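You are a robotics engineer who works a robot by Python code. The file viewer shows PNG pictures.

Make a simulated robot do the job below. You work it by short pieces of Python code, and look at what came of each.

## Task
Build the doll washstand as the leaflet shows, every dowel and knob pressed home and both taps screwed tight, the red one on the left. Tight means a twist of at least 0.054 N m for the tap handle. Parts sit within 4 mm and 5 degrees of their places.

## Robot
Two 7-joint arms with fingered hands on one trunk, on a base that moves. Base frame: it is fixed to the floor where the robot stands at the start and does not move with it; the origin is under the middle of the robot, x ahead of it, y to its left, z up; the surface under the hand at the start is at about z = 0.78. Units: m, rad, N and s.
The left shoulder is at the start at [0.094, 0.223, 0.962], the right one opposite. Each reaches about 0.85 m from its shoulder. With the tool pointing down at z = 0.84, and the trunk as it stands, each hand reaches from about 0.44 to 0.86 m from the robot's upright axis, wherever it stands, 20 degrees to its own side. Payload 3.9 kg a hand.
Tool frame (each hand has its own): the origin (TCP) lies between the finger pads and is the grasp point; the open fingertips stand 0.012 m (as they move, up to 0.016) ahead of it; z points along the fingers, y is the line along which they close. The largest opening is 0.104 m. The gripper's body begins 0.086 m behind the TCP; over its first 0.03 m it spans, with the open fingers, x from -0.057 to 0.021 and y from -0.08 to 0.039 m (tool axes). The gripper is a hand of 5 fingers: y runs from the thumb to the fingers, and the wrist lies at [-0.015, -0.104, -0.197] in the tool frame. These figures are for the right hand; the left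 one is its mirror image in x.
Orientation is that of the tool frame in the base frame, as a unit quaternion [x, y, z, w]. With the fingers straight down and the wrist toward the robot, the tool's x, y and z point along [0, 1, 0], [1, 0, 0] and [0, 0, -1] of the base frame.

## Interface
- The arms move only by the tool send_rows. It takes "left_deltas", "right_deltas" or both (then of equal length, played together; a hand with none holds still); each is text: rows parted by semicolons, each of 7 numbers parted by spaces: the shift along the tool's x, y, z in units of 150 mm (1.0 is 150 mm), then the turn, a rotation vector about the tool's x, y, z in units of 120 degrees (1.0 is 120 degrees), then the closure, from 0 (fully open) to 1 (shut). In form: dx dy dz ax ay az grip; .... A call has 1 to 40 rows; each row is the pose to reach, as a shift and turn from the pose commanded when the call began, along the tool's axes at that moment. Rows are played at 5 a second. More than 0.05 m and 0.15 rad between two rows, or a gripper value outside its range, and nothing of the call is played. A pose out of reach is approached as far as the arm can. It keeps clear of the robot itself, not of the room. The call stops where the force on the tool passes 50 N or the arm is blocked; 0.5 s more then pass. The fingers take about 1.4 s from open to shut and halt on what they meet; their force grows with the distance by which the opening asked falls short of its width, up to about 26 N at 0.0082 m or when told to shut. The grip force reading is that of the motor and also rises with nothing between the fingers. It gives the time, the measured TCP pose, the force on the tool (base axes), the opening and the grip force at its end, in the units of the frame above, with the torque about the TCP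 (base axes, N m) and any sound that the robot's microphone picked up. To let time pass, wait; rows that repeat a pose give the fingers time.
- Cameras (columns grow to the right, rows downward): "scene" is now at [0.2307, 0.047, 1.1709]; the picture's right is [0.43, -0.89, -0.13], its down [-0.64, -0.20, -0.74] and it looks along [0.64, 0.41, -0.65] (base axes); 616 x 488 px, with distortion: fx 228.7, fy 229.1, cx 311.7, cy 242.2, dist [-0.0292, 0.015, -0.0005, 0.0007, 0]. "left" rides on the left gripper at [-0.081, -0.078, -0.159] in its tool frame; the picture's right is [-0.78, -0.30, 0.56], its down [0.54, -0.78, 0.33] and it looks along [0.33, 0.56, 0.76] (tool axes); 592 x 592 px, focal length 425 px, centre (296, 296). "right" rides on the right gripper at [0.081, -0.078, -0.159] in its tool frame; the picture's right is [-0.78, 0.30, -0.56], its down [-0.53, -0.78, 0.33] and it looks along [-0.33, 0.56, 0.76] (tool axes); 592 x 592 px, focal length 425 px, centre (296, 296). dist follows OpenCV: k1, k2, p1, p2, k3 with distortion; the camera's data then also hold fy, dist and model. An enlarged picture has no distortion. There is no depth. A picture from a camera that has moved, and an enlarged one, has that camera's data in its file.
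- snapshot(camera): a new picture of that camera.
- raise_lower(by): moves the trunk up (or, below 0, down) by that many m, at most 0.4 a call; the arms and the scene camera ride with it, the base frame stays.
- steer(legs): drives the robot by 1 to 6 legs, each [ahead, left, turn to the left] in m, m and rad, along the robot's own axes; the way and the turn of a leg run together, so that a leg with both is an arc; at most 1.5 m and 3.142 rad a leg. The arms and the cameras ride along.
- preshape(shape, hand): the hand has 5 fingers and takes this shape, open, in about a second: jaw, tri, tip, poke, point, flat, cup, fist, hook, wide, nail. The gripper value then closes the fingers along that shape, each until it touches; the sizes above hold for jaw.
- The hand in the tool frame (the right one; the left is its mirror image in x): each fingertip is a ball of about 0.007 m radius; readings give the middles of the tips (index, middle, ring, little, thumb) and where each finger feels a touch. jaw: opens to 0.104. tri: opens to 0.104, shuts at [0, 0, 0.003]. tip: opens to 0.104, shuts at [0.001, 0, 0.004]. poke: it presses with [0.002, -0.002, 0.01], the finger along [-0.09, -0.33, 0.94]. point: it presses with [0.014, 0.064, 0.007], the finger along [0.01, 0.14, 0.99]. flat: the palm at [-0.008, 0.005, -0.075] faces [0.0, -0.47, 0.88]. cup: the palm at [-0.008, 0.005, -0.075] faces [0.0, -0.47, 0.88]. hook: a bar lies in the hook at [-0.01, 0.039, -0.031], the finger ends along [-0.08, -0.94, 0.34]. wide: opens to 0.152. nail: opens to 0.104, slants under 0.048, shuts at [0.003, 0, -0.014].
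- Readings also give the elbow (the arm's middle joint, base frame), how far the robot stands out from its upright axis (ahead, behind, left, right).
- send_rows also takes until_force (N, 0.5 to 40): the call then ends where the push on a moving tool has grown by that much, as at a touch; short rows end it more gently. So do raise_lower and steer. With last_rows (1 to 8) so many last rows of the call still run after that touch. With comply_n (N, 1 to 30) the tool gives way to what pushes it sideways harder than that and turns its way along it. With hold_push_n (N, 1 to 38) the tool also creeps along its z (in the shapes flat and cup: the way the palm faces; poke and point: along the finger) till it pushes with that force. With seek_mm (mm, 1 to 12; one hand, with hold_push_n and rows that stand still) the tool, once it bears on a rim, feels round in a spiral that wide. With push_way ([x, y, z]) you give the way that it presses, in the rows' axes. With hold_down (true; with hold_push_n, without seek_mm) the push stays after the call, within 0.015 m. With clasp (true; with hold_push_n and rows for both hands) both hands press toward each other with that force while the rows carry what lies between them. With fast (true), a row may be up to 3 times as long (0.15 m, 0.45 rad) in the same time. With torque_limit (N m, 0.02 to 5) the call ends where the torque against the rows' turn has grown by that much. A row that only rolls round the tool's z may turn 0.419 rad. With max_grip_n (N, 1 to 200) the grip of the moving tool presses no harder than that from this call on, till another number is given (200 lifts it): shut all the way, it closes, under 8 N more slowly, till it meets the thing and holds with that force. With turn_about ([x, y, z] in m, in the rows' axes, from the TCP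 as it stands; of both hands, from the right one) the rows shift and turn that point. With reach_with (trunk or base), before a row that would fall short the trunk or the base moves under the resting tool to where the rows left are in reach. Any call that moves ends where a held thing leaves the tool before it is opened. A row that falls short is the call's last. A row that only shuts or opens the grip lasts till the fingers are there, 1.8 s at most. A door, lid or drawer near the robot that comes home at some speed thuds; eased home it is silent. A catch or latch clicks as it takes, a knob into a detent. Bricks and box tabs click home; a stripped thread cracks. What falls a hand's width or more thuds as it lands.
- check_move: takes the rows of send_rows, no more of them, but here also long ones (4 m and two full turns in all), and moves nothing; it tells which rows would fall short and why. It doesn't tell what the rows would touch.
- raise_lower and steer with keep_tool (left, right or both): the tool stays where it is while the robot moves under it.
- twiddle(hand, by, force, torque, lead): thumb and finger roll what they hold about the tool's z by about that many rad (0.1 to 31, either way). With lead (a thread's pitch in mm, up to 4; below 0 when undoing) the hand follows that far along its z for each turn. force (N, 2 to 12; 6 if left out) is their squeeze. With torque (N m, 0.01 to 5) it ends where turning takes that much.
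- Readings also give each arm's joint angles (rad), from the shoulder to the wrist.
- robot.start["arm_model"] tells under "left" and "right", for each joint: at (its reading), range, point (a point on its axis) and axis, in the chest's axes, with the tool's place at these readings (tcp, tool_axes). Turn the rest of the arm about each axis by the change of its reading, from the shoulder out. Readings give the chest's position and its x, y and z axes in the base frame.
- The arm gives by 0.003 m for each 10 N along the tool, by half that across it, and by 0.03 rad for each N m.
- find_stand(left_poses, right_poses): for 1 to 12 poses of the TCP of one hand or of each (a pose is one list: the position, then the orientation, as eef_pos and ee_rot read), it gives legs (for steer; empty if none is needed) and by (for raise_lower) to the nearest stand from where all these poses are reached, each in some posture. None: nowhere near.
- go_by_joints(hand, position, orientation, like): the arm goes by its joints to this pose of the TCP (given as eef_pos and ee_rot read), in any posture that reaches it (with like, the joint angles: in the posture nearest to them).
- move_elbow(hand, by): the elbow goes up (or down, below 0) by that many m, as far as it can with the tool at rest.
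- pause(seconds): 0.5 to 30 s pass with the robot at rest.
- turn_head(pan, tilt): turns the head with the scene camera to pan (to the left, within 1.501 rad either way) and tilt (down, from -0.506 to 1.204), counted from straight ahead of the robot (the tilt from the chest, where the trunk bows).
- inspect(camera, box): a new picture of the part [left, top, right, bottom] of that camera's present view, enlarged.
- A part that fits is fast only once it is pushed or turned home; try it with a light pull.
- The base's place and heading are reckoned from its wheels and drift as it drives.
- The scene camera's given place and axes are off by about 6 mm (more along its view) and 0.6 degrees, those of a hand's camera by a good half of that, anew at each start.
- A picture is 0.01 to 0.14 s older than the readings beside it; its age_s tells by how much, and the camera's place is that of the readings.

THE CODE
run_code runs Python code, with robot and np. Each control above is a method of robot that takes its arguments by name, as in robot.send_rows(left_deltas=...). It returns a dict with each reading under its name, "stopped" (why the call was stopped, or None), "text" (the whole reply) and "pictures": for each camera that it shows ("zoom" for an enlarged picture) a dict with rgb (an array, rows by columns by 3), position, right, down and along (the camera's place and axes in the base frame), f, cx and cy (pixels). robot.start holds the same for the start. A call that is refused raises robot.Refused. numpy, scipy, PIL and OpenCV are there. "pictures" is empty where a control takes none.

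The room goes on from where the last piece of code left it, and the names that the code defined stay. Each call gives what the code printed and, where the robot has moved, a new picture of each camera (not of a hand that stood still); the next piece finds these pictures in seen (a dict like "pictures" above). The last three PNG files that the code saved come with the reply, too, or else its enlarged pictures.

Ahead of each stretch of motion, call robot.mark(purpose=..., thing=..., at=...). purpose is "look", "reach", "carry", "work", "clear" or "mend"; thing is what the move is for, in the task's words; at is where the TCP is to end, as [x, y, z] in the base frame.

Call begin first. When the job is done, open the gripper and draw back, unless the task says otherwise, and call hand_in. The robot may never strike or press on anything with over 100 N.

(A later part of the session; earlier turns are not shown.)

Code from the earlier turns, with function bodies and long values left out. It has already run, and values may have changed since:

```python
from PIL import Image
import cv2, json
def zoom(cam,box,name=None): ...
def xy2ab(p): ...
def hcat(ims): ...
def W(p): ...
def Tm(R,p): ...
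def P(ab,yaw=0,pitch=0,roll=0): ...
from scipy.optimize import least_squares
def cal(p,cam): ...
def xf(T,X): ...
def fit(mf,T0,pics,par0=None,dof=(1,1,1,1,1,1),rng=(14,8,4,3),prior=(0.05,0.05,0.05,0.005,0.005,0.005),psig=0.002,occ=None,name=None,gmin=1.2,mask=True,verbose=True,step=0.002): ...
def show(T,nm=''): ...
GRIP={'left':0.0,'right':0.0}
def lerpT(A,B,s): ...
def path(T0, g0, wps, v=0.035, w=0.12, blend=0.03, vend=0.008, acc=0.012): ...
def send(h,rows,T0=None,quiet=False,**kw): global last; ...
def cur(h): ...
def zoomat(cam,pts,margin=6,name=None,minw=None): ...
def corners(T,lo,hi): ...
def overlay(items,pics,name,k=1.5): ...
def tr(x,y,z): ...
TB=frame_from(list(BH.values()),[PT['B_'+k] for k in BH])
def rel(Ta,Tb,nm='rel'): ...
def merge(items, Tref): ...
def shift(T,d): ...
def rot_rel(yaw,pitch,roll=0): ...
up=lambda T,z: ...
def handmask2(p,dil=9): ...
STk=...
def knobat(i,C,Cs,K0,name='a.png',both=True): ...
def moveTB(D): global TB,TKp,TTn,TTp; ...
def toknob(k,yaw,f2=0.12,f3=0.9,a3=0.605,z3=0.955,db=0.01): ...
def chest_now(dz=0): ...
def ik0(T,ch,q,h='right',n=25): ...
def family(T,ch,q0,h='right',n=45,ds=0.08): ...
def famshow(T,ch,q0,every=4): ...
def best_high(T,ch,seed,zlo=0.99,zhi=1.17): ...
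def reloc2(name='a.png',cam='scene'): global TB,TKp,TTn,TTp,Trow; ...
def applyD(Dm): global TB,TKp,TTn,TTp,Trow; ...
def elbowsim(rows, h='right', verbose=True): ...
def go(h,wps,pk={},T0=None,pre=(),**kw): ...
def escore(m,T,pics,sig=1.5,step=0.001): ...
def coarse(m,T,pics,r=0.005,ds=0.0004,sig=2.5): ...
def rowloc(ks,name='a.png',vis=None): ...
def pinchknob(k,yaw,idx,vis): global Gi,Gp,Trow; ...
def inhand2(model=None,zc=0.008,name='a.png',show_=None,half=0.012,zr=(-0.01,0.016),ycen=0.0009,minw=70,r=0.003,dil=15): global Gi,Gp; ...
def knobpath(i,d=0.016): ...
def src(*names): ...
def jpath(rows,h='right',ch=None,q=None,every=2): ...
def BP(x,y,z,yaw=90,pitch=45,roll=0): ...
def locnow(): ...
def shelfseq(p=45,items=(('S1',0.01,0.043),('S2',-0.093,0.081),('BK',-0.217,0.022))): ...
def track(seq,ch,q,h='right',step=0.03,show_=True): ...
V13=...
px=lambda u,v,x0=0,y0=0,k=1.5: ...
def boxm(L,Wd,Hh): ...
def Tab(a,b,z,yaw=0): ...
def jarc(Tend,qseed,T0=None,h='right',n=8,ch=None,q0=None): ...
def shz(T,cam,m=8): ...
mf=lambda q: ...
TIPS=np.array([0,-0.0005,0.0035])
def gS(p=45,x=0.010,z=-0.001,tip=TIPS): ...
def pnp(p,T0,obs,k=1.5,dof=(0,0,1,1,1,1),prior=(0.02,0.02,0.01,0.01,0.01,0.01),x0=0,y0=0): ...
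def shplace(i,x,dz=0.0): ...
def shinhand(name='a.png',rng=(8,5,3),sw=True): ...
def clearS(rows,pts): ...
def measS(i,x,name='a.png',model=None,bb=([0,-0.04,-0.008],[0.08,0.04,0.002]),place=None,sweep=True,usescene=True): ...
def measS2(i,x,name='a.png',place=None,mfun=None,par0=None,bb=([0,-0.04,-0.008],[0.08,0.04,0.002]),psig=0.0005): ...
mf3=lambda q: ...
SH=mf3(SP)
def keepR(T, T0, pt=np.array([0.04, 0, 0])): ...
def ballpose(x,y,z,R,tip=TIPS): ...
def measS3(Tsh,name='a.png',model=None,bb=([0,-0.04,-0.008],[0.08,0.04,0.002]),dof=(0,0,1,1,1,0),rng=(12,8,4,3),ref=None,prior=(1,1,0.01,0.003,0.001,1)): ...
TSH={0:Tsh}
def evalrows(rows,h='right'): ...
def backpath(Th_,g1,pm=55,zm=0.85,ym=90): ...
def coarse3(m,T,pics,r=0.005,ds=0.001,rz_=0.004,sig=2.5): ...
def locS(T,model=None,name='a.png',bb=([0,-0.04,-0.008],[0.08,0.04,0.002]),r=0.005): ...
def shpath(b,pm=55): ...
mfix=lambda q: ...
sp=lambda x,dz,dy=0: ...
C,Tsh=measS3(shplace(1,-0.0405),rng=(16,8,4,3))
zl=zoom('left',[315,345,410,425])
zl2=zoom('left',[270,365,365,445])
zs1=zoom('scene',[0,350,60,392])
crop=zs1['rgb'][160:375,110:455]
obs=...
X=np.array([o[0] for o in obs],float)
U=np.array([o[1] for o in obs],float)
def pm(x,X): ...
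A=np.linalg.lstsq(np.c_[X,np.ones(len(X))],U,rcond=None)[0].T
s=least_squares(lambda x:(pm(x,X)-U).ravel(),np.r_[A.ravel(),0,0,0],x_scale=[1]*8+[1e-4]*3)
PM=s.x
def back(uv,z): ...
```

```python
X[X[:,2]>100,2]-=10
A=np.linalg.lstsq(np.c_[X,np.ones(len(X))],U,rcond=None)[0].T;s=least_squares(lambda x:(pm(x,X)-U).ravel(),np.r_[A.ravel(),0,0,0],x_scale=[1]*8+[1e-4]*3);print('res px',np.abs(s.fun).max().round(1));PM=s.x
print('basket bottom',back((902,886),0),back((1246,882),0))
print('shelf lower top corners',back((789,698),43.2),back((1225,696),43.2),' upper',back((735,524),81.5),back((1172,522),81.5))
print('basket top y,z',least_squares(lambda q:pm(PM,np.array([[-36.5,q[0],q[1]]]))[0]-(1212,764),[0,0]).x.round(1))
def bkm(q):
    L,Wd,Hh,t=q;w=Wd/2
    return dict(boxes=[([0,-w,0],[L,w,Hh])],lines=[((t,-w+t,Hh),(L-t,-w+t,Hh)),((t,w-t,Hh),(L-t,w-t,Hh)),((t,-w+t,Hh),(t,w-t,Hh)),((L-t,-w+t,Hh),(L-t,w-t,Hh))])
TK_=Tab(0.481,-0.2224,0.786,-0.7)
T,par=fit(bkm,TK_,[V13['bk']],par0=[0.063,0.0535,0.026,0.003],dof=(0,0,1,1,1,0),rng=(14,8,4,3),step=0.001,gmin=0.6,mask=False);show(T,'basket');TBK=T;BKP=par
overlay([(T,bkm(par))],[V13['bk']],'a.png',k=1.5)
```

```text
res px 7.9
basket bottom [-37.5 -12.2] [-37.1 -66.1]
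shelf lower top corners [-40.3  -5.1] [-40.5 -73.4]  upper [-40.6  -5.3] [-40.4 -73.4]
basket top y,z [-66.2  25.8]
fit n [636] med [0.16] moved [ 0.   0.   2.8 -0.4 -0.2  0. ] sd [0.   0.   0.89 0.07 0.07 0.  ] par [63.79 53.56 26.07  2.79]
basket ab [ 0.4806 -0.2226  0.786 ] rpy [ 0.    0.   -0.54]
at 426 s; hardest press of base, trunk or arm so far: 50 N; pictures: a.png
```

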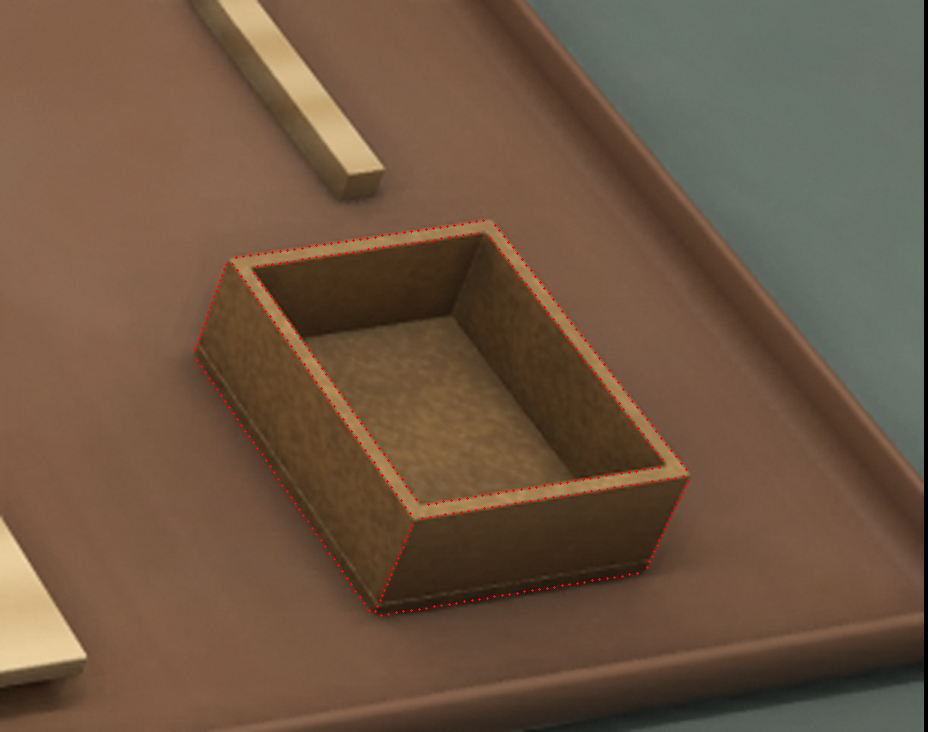

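```python
BK=bkm(BKP);BB=([0,-0.03,-0.002],[0.064,0.03,0.028])
TBK=shift(TBK,[-0.002,0.003,0.001])
Tg=TBK@gS(45,0.013,0.017);Th_=shift(Tg,[-0.008,0,0.032]);show(Th_);cur0=cur('right')
def backpath(Th_,g1,pm=55,zm=0.85):
    T0=cur0;a0=xy2ab(T0[:3,3]);g0=GRIP['right'];G=lambda s:g0+(g1-g0)*s
    w=[(Tm(T0[:3,:3],W([0.395,a0[1]-0.03,max(a0[2],0.845)])),G(0.0),0.025),(P([0.41,0.36,(a0[2]+zm)/2],90,pm),G(0.1)),(P([0.475,0.22,zm],90,pm),G(0.3)),(P([0.49,0.05,zm-0.005],90,pm),G(0.6)),(P([0.485,-0.1,zm-0.005],90,(pm+45)/2),G(0.85))]
    return T0,w+[(Th_,g1,0.035)]
pk=dict(v=0.042,blend=0.025)
for pm_ in(52,56,60,64):
    T0,wps=backpath(Th_,0.3,pm_,0.855);rows=path(T0,GRIP['right'],wps,**pk);m_,ez,dq,q=evalrows(rows);print(pm_,len(rows),'m %.2f ez %.2f dq %.2f'%(m_,ez,dq),q.round(2))
print(track([('g',Tg)],chest_now(),q)[0])
```

```text
ab [ 0.4812 -0.2192  0.8385] rpy [180.    45.   179.46]
52 21 m 0.45 ez 1.03 dq 0.14 [ 1.22  1.16 -1.92  0.86  0.03  0.93  0.19]
56 21 m 0.45 ez 1.03 dq 0.14 [ 1.01  1.17 -1.54  0.86 -0.22  0.94  0.3 ]
60 21 m 0.45 ez 1.03 dq 0.16 [ 0.79  1.15 -1.12  0.86 -0.49  0.97  0.41]
64 21 m 0.45 ez 1.03 dq 0.29 [ 0.6   1.09 -0.72  0.86 -0.78  1.04  0.51]
g        q [ 0.65  0.98 -0.73  0.67 -0.8   1.08  0.42] m 0.64 j4 sv 0.051 elbow [ 0.11 -0.19  1.07] 
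0.6380973653135192
at 426 s; hardest press of base, trunk or arm so far: 50 N; pictures: none, as the robot has not moved
```

```python
robot.mark(purpose='reach',thing='basket',at=list(map(float,Tg[:3,3])))
T0,wps=backpath(Th_,0.3,54,0.855);r=go('right',wps,T0=T0,pk=pk)
TBK=locS(TBK,model=BK,bb=BB)
zs=zoomat('scene',corners(TB,[-0.056,-0.1,-0.014],[0.056,0.1,0.12]),name='b.png')
```

```text
elbow z 1.03 1.03 1.05 1.08 1.10 1.11 1.13 1.15 1.16 1.15 1.15 1.15 | least margin 0.45 j2
t 431.0 stopped: None base [-0.1288, 0.2671, 0.305]
right pos [0.5189, -0.093, 0.8365] ab [ 0.4798 -0.2185  0.8365] q [-0.111, 0.916, 0.047, 0.381] F [0.1, 0.1, 0.1] M [0.01, -0.01, -0.02] open 0.0718 gf 0.0 j [1.063, 1.175, -1.651, 0.855, -0.134, 0.934, 0.25]
  > right joints allow a turn about the tool's z of: [2.618, -3.142]
  > hardest press of base, trunk or arm so far: 50 N
  > stops so far: 1
   rows 21 err mm [-2.1  0.4 -1.4] mrad [-2. -2. -1.]
elbow [ 0.1114 -0.2203  1.1401]
coarse [ 2. -3. -2.]
fit n [619] med [0.37] moved [ 0.   0.   1.   0.6  0.1 -0.1] sd [0.   0.   0.78 0.1  0.05 0.04] par []
part ab [ 0.4812 -0.2225  0.7849] rpy [ 0.    0.   -0.49]
balls in its frame [[0.9, 46.9, 48.2], [0.2, -40.2, 49.4]]
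at 431 s; hardest press of base, trunk or arm so far: 50 N; pictures: scene, right, a.png, b.png
```

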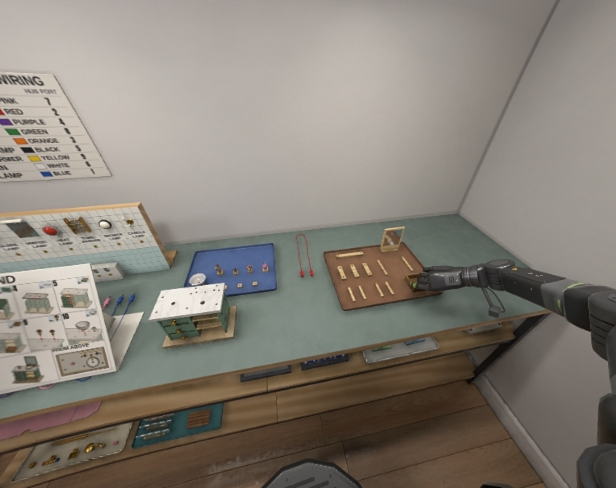

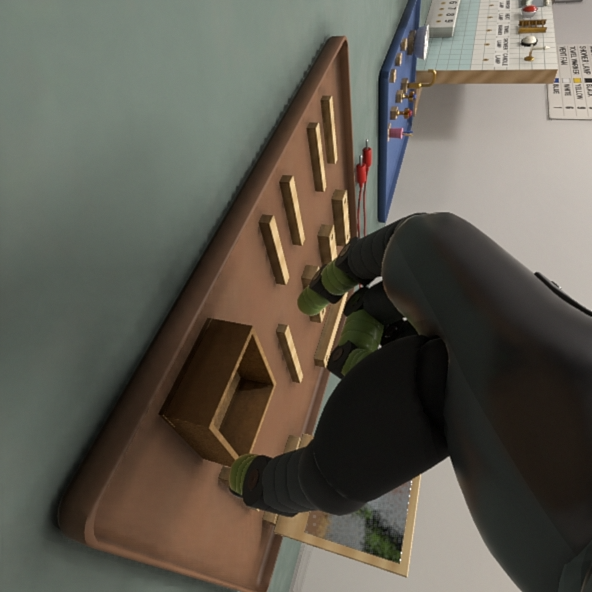

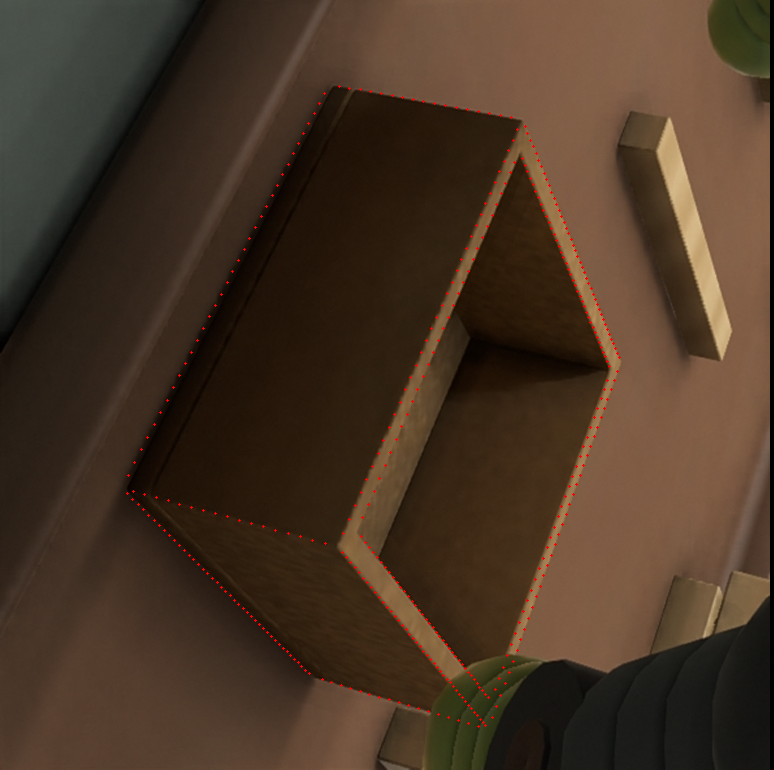

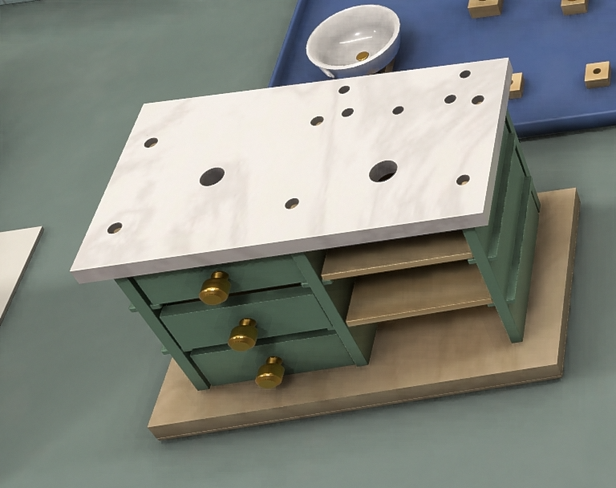

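```python
V15=dict(mir=cal(zoom('right',[250,420,430,592]),'right'))
Tg=TBK@gS(45,0.014,0.018);T0=cur('right');Tg=Tm(T0[:3,:3],xf(Tg,TIPS[None])[0]-T0[:3,:3]@TIPS)
r=go('right',[(up(Tg,0.016),0.3,0.01),(Tg,0.33,0.006)],T0=T0,pk=dict(blend=0.005,vend=0.003),until_force=2.5,max_grip_n=11)
TBK=locS(TBK,model=BK,bb=BB,r=0.004)
```

```text
elbow z 1.14 1.12 1.12 1.11 | least margin 0.59 j4
t 433.0 stopped: None base [-0.1288, 0.2671, 0.305]
right pos [0.5329, -0.0942, 0.8055] ab [ 0.493  -0.2231  0.8055] q [-0.111, 0.917, 0.047, 0.381] F [-1.1, -0.4, -0.3] M [0.01, -0.01, -0.01] open 0.0701 gf 0.0 j [0.997, 1.031, -1.621, 0.607, -0.094, 1.03, 0.192]
  > right joints allow a turn about the tool's z of: [2.793, -3.142]
  > hardest press of base, trunk or arm so far: 50 N
  > stops so far: 1
   rows 6 err mm [ 0.  -0.2  0.2] mrad [ 1. -1.  1.]
elbow [ 0.1406 -0.194   1.1108]
coarse [0. 0. 0.]
fit n [545] med [0.38] moved [ 0.   0.   1.6  0.3 -0.3 -0.2] sd [0.   0.   1.42 0.13 0.06 0.04] par []
part ab [ 0.4815 -0.2228  0.7847] rpy [ 0.    0.   -0.39]
balls in its frame [[14.2, 42.4, 17.9], [13.2, -43.1, 18.7]]
at 433 s; hardest press of base, trunk or arm so far: 50 N; pictures: scene, right, a.png
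```

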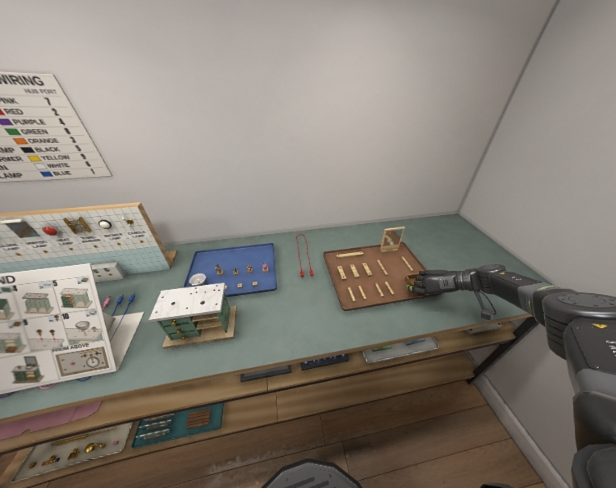

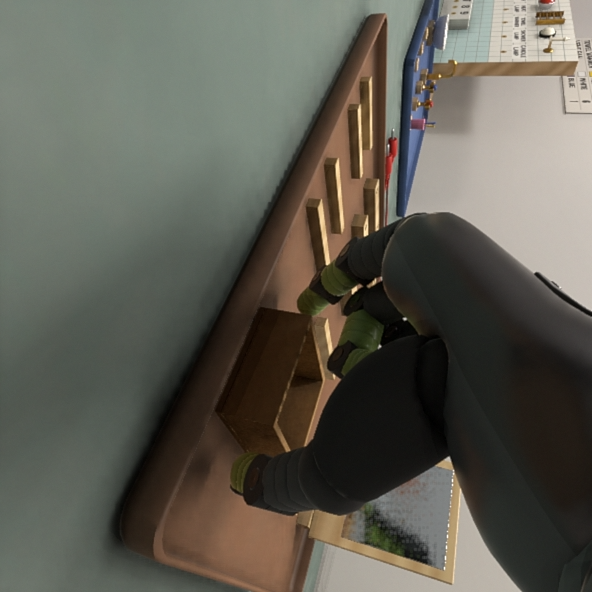

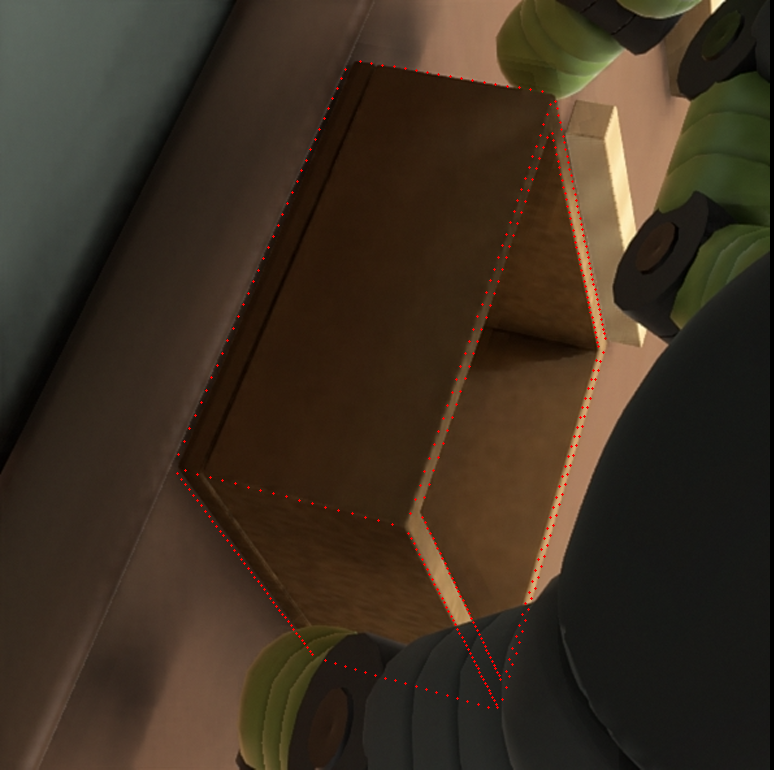

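```python
T0=cur('right')
r=send('right',[(T0,0.4),(T0,1.0),(T0,1.0)],T0,max_grip_n=11)
assert 0.045<r['right_opening']<0.056
Gp=np.linalg.inv(T0)@TBK;Tc=cur('right')
def bkplace(i,x,dz=0.0): return TB@tr(x,-0.039,dz)
robot.mark(purpose='carry',thing='basket',at=list(map(float,(bkplace(0,-0.066)@np.linalg.inv(Gp))[:3,3])))
r=go('right',[(up(Tc,0.008),1.0,0.005),(up(Tc,0.028),1.0,0.01)],T0=Tc,pk=dict(blend=0,vend=0.003))
Tc=cur('right');Tp=Tc@Gp;z1=handmask2(zoomat('right',corners(Tp,*BB),margin=8),11)
T,_=fit(BK,Tp,[z1],rng=(14,8,5,3),step=0.001,gmin=0.6,prior=(0.02,0.05,0.02,0.001,0.001,0.001));show(T,'basket');rel(Tp,T,'slip');overlay([(T,BK)],[z1],'a.png',k=1.2)
Gp=np.linalg.inv(Tc)@T;Gi=np.linalg.inv(Gp);cur0=Tc
b=bkplace(0,-0.118,0.006)@Gi;show(b)
def bkpath(b,pm):
    zb=b[2,3]
    return cur0,[(P([0.485,-0.12,0.855],89.5,(pm+45)/2),1.0),(P([0.49,0.08,0.857],89,pm),1.0),(P([0.43,0.27,0.845],89,pm),1.0),(Tm(b[:3,:3],W([0.372,0.39,zb+0.01])),1.0),(b,1.0,0.025)]
pk=dict(v=0.038,blend=0.03,acc=0.006,vend=0.006)
for pm_ in(45,48,52):
    T0,wps=bkpath(b,pm_);rows=path(T0,1.0,wps,**pk);m_,ez,dq,q=evalrows(rows);print(pm_,len(rows),'m %.2f ez %.2f dq %.2f'%(m_,ez,dq),q.round(2))
print(clearS(rows,xf(Gp,np.array([[0.064,y,0] for y in np.linspace(-0.027,0.027,8)]))));print([round((T@Gp)[2,3],3) for T,g in rows])
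```

```text
t 435.1 stopped: None base [-0.1288, 0.2671, 0.305]
right pos [0.533, -0.0947, 0.8053] ab [ 0.493  -0.2236  0.8053] q [-0.111, 0.916, 0.047, 0.382] F [-0.9, 1.8, 0.1] M [0.02, 0.03, -0.02] open 0.0476 gf 11.3 j [0.995, 1.03, -1.621, 0.604, -0.094, 1.033, 0.192]
  > left_mean force: [0.13, -0.1, 0.03]
  > right_mean force: [0.03, 0.03, 0.07]
  > right_touch: [[-0.0003, 0.026, 0.0039], -, -, -, [-0.0001, -0.0286, 0.0028]]
  > right joints allow a turn about the tool's z of: [2.793, -3.142]
  > hardest press of base, trunk or arm so far: 50 N
  > stops so far: 1
elbow z 1.11 1.13 1.13 | least margin 0.61 j4
t 436.3 stopped: None base [-0.1288, 0.2671, 0.305]
right pos [0.5326, -0.0958, 0.8329] ab [ 0.4923 -0.2246  0.8329] q [-0.112, 0.917, 0.047, 0.38] F [0.1, 0.0, -0.4] M [-0.02, -0.01, 0.0] open 0.0476 gf 10.8 j [1.059, 1.108, -1.635, 0.733, -0.143, 0.99, 0.255]
  > right_touch: [[0.0006, 0.0262, 0.0042], -, -, -, [-0.0007, -0.0282, 0.0031]]
  > right joints allow a turn about the tool's z of: [2.618, -3.142]
  > hardest press of base, trunk or arm so far: 50 N
  > stops so far: 1
   rows 4 err mm [ 0.4 -0.6 -1.6] mrad [-0.  0.  0.]
elbow [ 0.1229 -0.2102  1.1326]
fit n [496] med [0.37] moved [ 6.3 12.4  9.4  1.5 -0.  -0.2] sd [0.98 0.84 1.42 0.15 0.05 0.05] par []
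basket ab [ 0.4834 -0.2239  0.8106] rpy [0.37 0.7  0.13]
slip mm [ 1.55 -0.04 -0.16] deg [0.37 0.71 0.54]
 ab [0.3801 0.4925 0.8232] rpy [-179.58   45.87  177.91]
45 25 m 0.26 ez 1.13 dq 0.13 [ 1.38 -0.14 -2.16  1.46  0.15 -0.83  0.79]
48 25 m 0.32 ez 1.11 dq 0.13 [ 1.28 -0.08 -2.03  1.46  0.13 -0.85  0.62]
52 25 m 0.38 ez 1.06 dq 0.13 [ 1.12 -0.02 -1.84  1.46  0.09 -0.87  0.38]
[630. 615. 595. 569. 537. 500. 463. 425. 388. 350. 313. 277. 241. 206. 170. 136. 103.  71.  45.  26.  17.  16.  15.  14.  14.]
[np.float64(0.813), np.float64(0.816), np.float64(0.82), np.float64(0.826), np.float64(0.832), np.float64(0.834), np.float64(0.834), np.float64(0.834), np.float64(0.835), np.float64(0.835), np.float64(0.834), np.float64(0.831), np.float64(0.829), np.float64(0.827), np.float64(0.825), np.float64(0.822), np.float64(0.819), np.float64(0.816), np.float64(0.813), np.float64(0.811), np.float64(0.809), np.float64(0.806), np.float64(0.804), np.float64(0.803), np.float64(0.802)]
at 436 s; hardest press of base, trunk or arm so far: 50 N; pictures: scene, right, a.png
```

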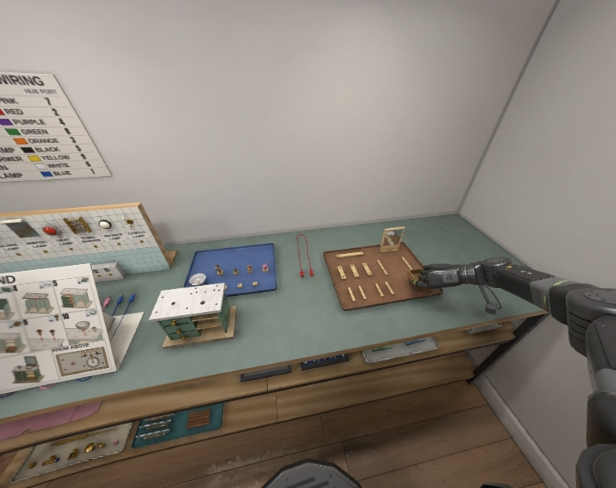

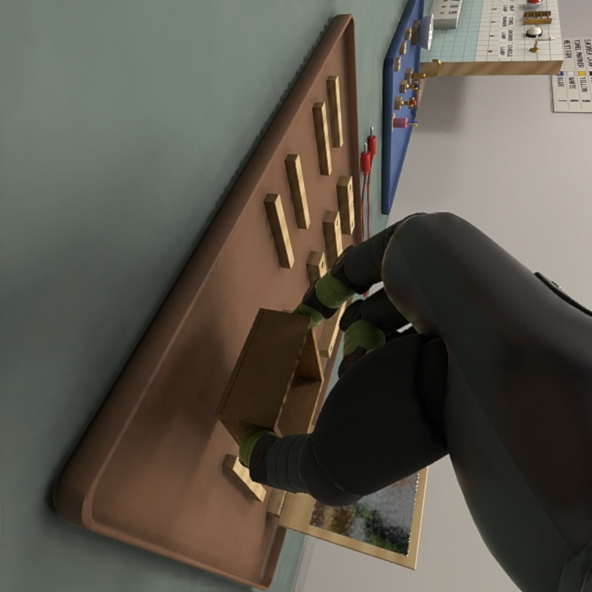

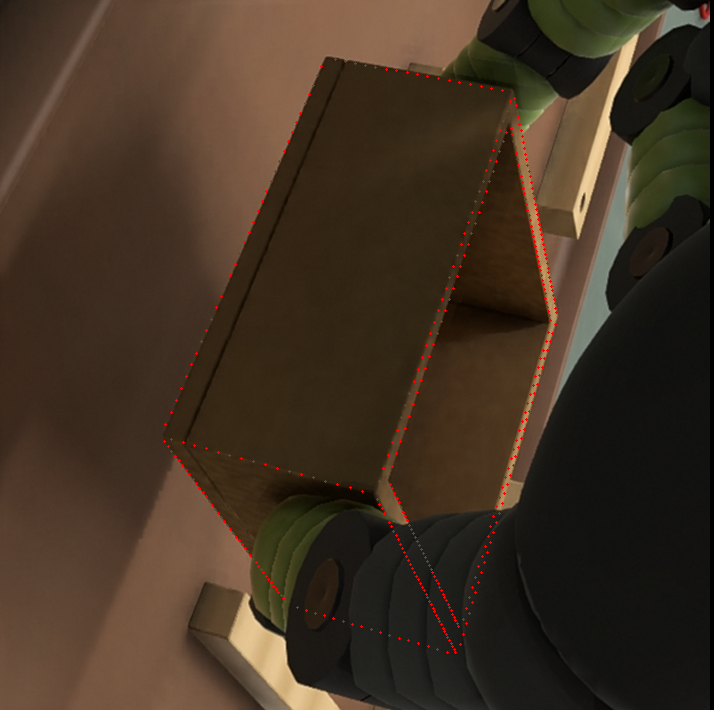

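```python
b=bkplace(0,-0.120,0.007)@Gi
T0,wps=bkpath(b,54);r=go('right',wps,T0=T0,pk=pk)
Tc,C,Th,par=measS2(0,-0.120,place=bkplace,mfun=lambda q:BK,par0=[0.0],bb=BB,psig=0.0001)
```

```text
elbow z 1.13 1.15 1.15 1.15 1.14 1.12 1.11 1.08 1.06 1.05 1.04 1.04 1.04 1.04 | least margin 0.40 j2
t 441.8 stopped: None base [-0.1288, 0.2671, 0.305]
right pos [0.2446, 0.572, 0.8289] ab [0.3785 0.4937 0.8289] q [-0.097, 0.917, 0.039, 0.386] F [-0.7, 0.1, -0.4] M [-0.02, 0.01, 0.01] open 0.048 gf 11.6 j [1.019, 0.017, -1.698, 1.497, 0.08, -0.89, 0.225]
  > right_touch: [[0.0004, 0.0254, 0.0043], -, -, -, [0.0007, -0.0283, 0.0031]]
  > right joints allow a turn about the tool's z of: [1.047, -1.571]
  > hardest press of base, trunk or arm so far: 50 N
  > stops so far: 1
   rows 25 err mm [1.7 1.6 4.4] mrad [-1.  5.  0.]
elbow [0.2375 0.0961 1.0376]
fit n [488, 266] med [0.6, 0.23] moved [  0.4  18.8 -11.2  -1.8  -0.1   0.3] sd [0.83 0.84 0.97 0.04 0.04 0.02] par [0.]
slip mm [-1.77 -0.13  0.25] deg [ 0.01  1.08 -0.64]
part mm [ 1.58  1.67 11.77] deg [-0.07  1.43 -0.64]
far corners (x,y,z) [[-54.9, -64.8, 10.2], [-54.4, -11.3, 10.1]]
at 442 s; hardest press of base, trunk or arm so far: 50 N; pictures: scene, right, a.png
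```

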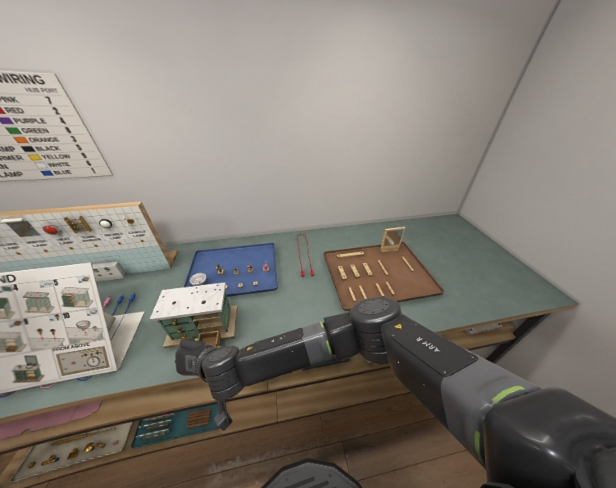

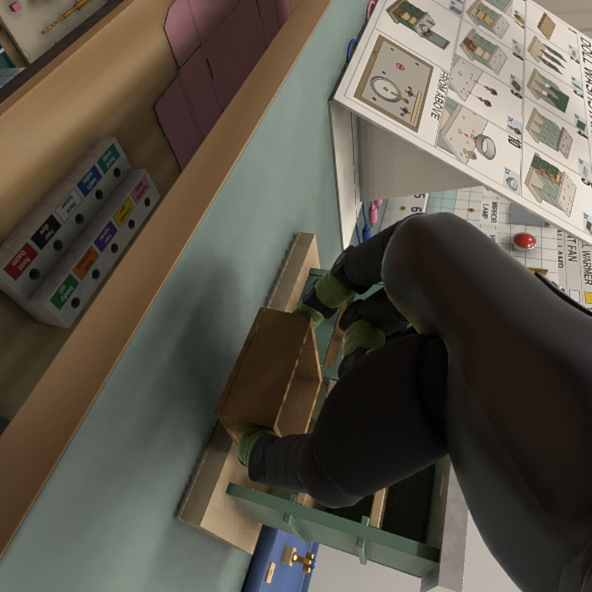

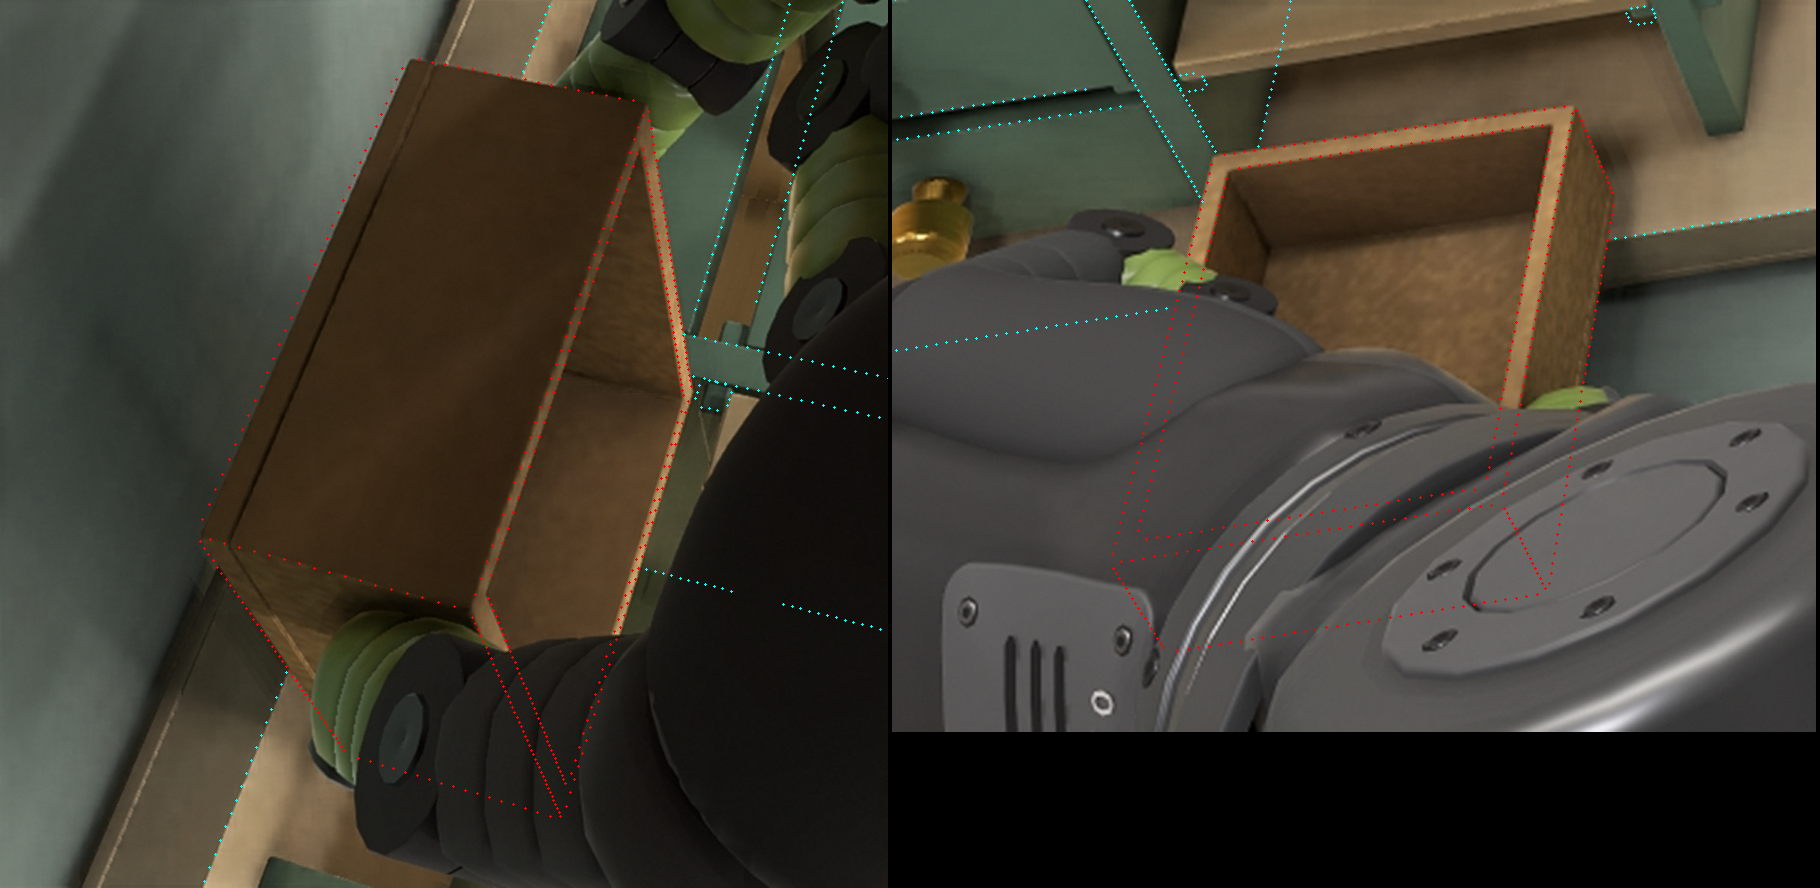

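```python
Gp=np.linalg.inv(C@Tc)@Th;Gi=np.linalg.inv(Gp);T0=C@Tc
bp=lambda x,dz:bkplace(0,x,dz)@Gi
wps=[(bp(-0.112,0.0045),1.0,0.005),(bp(-0.075,0.003),1.0,0.005),(bp(-0.0675,-0.0003),1.0,0.003)]
r=go('right',wps,T0=T0,pk=dict(vend=0.002,blend=0.003),until_force=2.5)
Tc,C,Th,par=measS2(0,-0.0675,place=bkplace,mfun=lambda q:BK,par0=[0.0],bb=BB,psig=0.0001)
```

```text
elbow z 1.03 1.03 1.04 1.04 1.04 1.04 1.04 1.04 | least margin 0.40 j2
t 444.7 stopped: None base [-0.1288, 0.2671, 0.305]
right pos [0.295, 0.583, 0.8168] ab [0.4301 0.4919 0.8168] q [-0.099, 0.912, 0.043, 0.397] F [-0.6, -0.4, 0.7] M [0.02, 0.02, 0.03] open 0.0478 gf 11.1 j [1.037, 0.002, -1.688, 1.319, 0.099, -0.724, 0.185]
  > right_touch: [[0.0, 0.0266, 0.0034], -, -, -, [-0.0003, -0.0281, 0.0027]]
  > right joints allow a turn about the tool's z of: [1.047, -1.396]
  > hardest press of base, trunk or arm so far: 50 N
  > stops so far: 1
   rows 13 err mm [-2.4  0.3 -0.5] mrad [-3. -0.  7.]
elbow [0.2448 0.1026 1.0398]
fit n [411, 109] med [0.28, 0.32] moved [-0.2 -1.3 10.3  1.9  0.3 -0.1] sd [0.83 0.52 1.5  0.06 0.05 0.02] par [0.]
slip mm [ 1.88  0.34 -0.05] deg [-0.01 -0.08  0.59]
part mm [ 1.68  0.71 -0.48] deg [ 0.15 -0.02  0.43]
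far corners (x,y,z) [[-1.8, -64.6, -0.5], [-2.2, -11.0, -0.4]]
at 445 s; hardest press of base, trunk or arm so far: 50 N; pictures: scene, right, a.png
```

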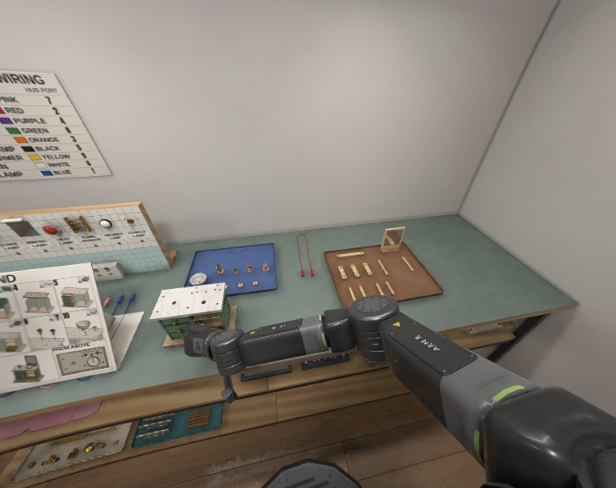

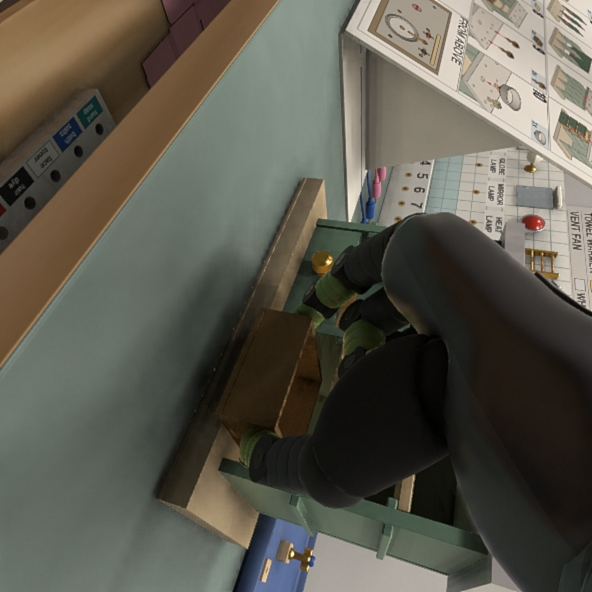

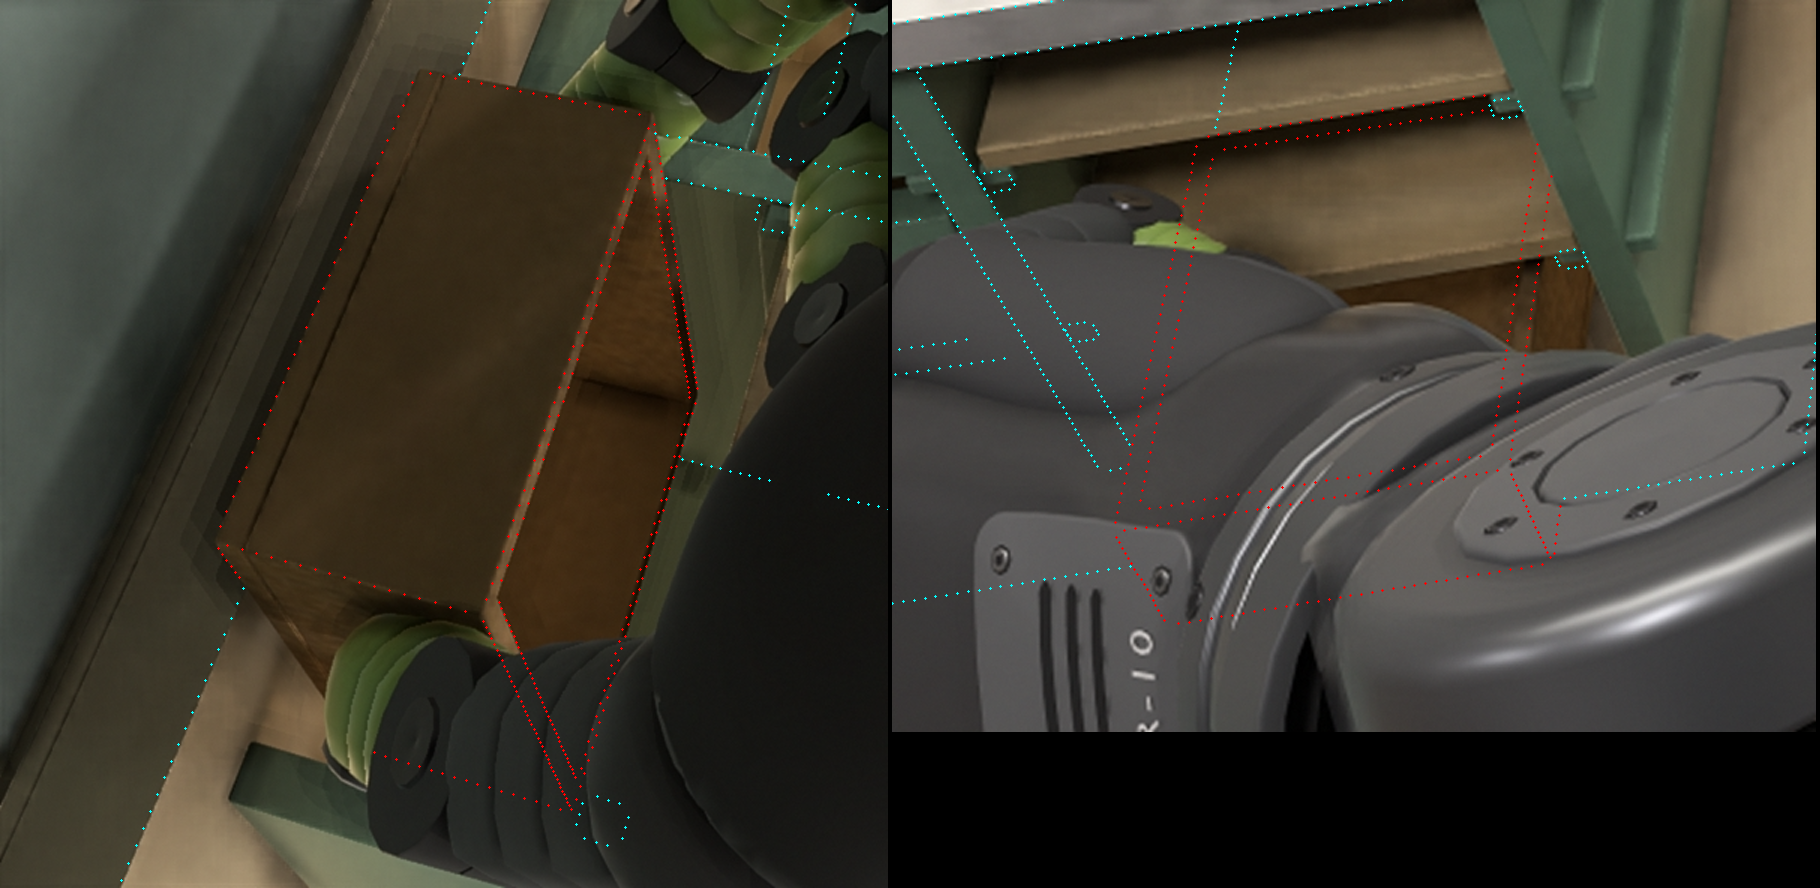

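```python
T0=C@Tc;zs_=0.0135;R1_=TB[:3,:3]@rot_rel(90,57)
robot.mark(purpose='work',thing='basket',at=list(map(float,ballpose(-0.046,-0.039,zs_,R1_)[:3,3])))
wps=[(ballpose(-0.077,-0.039,0.016,lerpT(T0,Tm(R1_,[0,0,0]),0.6)[:3,:3]),0.38,0.008),(ballpose(-0.080,-0.039,zs_,R1_),0.76,0.008)]
r=go('right',wps,T0=T0,pre=[(T0,0.39)],pk=dict(blend=0.002,vend=0.004))
STk0=STk;STk=merge([(TB,STk0),(TSH[0],dict(occ=SH['boxes'])),(TSH[1],dict(occ=SH['boxes']))],TB)
C,Tbk=measS3(bkplace(0,-0.066)@tr(0,0.0007,0),model=BK,bb=BB);print('balls',(xf(np.linalg.inv(TB)@C@cur('right'),np.array(r['right_fingertips'])[[0,4]])*1000).round(1))
```

```text
elbow z 1.04 1.03 1.02 1.01 1.01 | least margin 0.40 j2
t 447.5 stopped: None base [-0.1288, 0.2671, 0.305]
right pos [0.2697, 0.5771, 0.8114] ab [0.4041 0.4924 0.8114] q [-0.094, 0.874, 0.055, 0.474] F [-0.1, 0.2, -0.1] M [0.0, 0.0, -0.03] open 0.0292 gf 3.1 j [0.934, 0.009, -1.719, 1.389, -0.241, -0.834, 0.291]
  > right joints allow a turn about the tool's z of: [1.047, -1.396]
  > hardest press of base, trunk or arm so far: 50 N
  > stops so far: 1
   rows 7 err mm [-0.7 -0.3 -0.4] mrad [-2.  0.  5.]
elbow [0.2264 0.0981 1.0157]
fit n [392, 257] med [1.22, 0.28] moved [ 0.   0.  -4.  -1.7  0.1  0. ] sd [0.   0.   0.93 0.03 0.03 0.  ] par []
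in TB mm [-67.7  -38.18   0.  ] deg [ 0.    0.   -0.23]
balls [[-79.2 -16.7  13.6]
 [-79.7 -60.8  13.9]]
at 447 s; hardest press of base, trunk or arm so far: 50 N; pictures: scene, right, a.png
```

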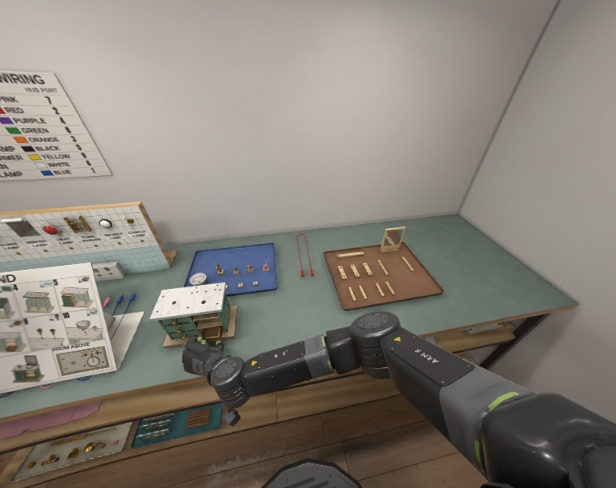

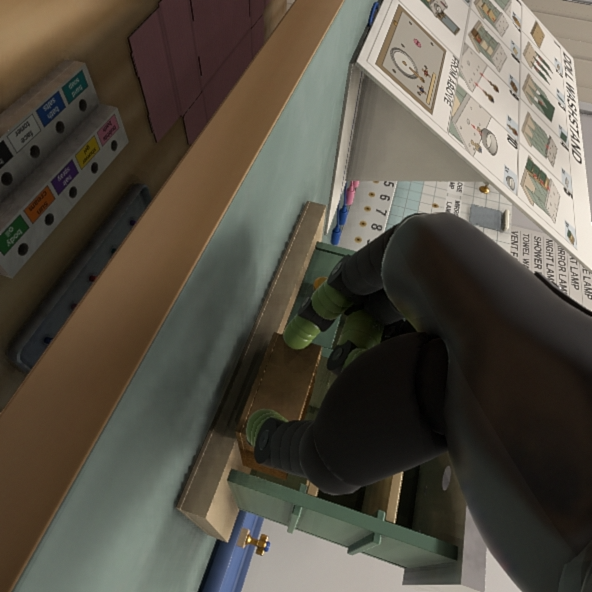

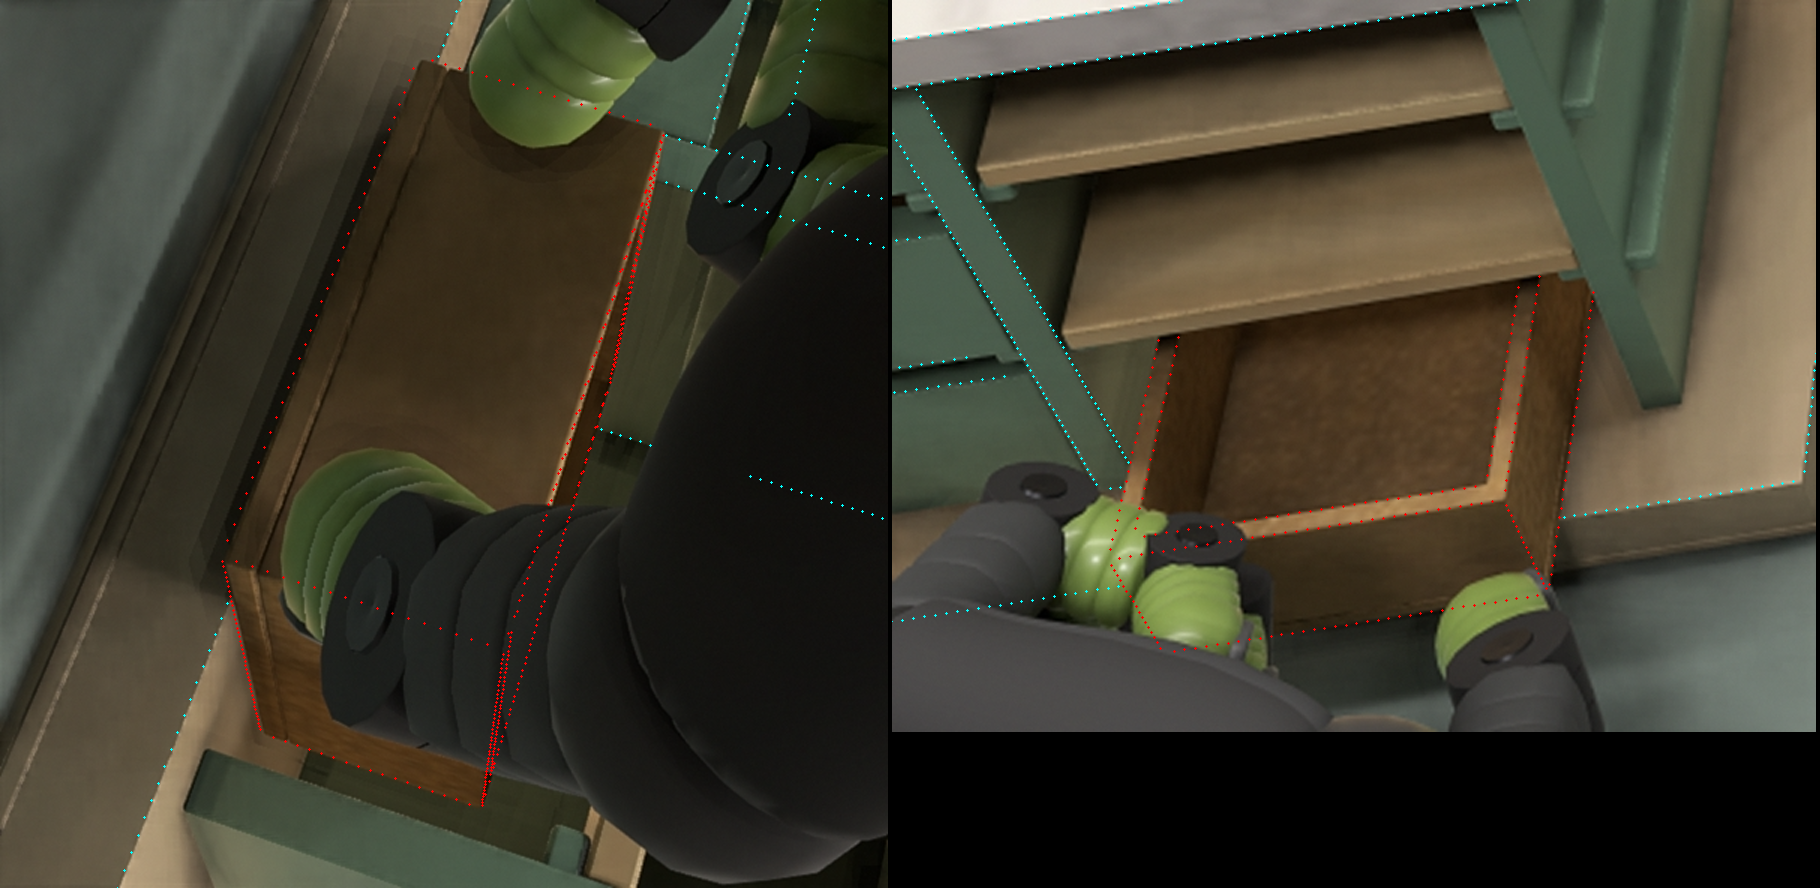

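```python
T0=C@cur('right');R0_=T0[:3,:3]
wps=[(ballpose(-0.074,-0.0392,0.013,R0_),0.76,0.004),(ballpose(-0.0455,-0.0397,0.013,R0_),0.76,0.004)]
r=go('right',wps,T0=T0,pk=dict(blend=0.002,vend=0.002),until_force=2.5)
C,Tbk=measS3(bkplace(0,-0.0375),model=BK,bb=BB,rng=(16,8,4,3),prior=(1,1,0.03,0.003,0.002,1));print('balls',(xf(np.linalg.inv(TB)@C@cur('right'),np.array(r['right_fingertips'])[[0,4]])*1000).round(1))
```

```text
elbow z 1.01 1.02 1.02 1.02 1.02 1.02 | least margin 0.39 j2
t 449.6 stopped: None base [-0.1288, 0.2671, 0.305]
right pos [0.3044, 0.5837, 0.8105] ab [0.4393 0.4902 0.8105] q [-0.094, 0.874, 0.055, 0.474] F [0.8, 0.0, -0.1] M [-0.02, -0.02, 0.01] open 0.0256 gf 0.1 j [0.962, -0.003, -1.696, 1.286, -0.211, -0.735, 0.281]
  > right joints allow a turn about the tool's z of: [1.047, -1.396]
  > hardest press of base, trunk or arm so far: 50 N
  > stops so far: 1
   rows 9 err mm [-2.4 -0.2 -0.1] mrad [-1.  0. -0.]
elbow [0.2307 0.098  1.0226]
fit n [357, 120] med [0.41, 0.47] moved [ 0.   0.  12.7  2.2  0.7  0. ] sd [0.   0.   2.   0.05 0.04 0.  ] par []
in TB mm [-35.31 -38.28   0.  ] deg [0.   0.   0.73]
balls [[-45.8 -20.4  12.3]
 [-46.7 -59.7  13.3]]
at 450 s; hardest press of base, trunk or arm so far: 50 N; pictures: scene, right, a.png
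```

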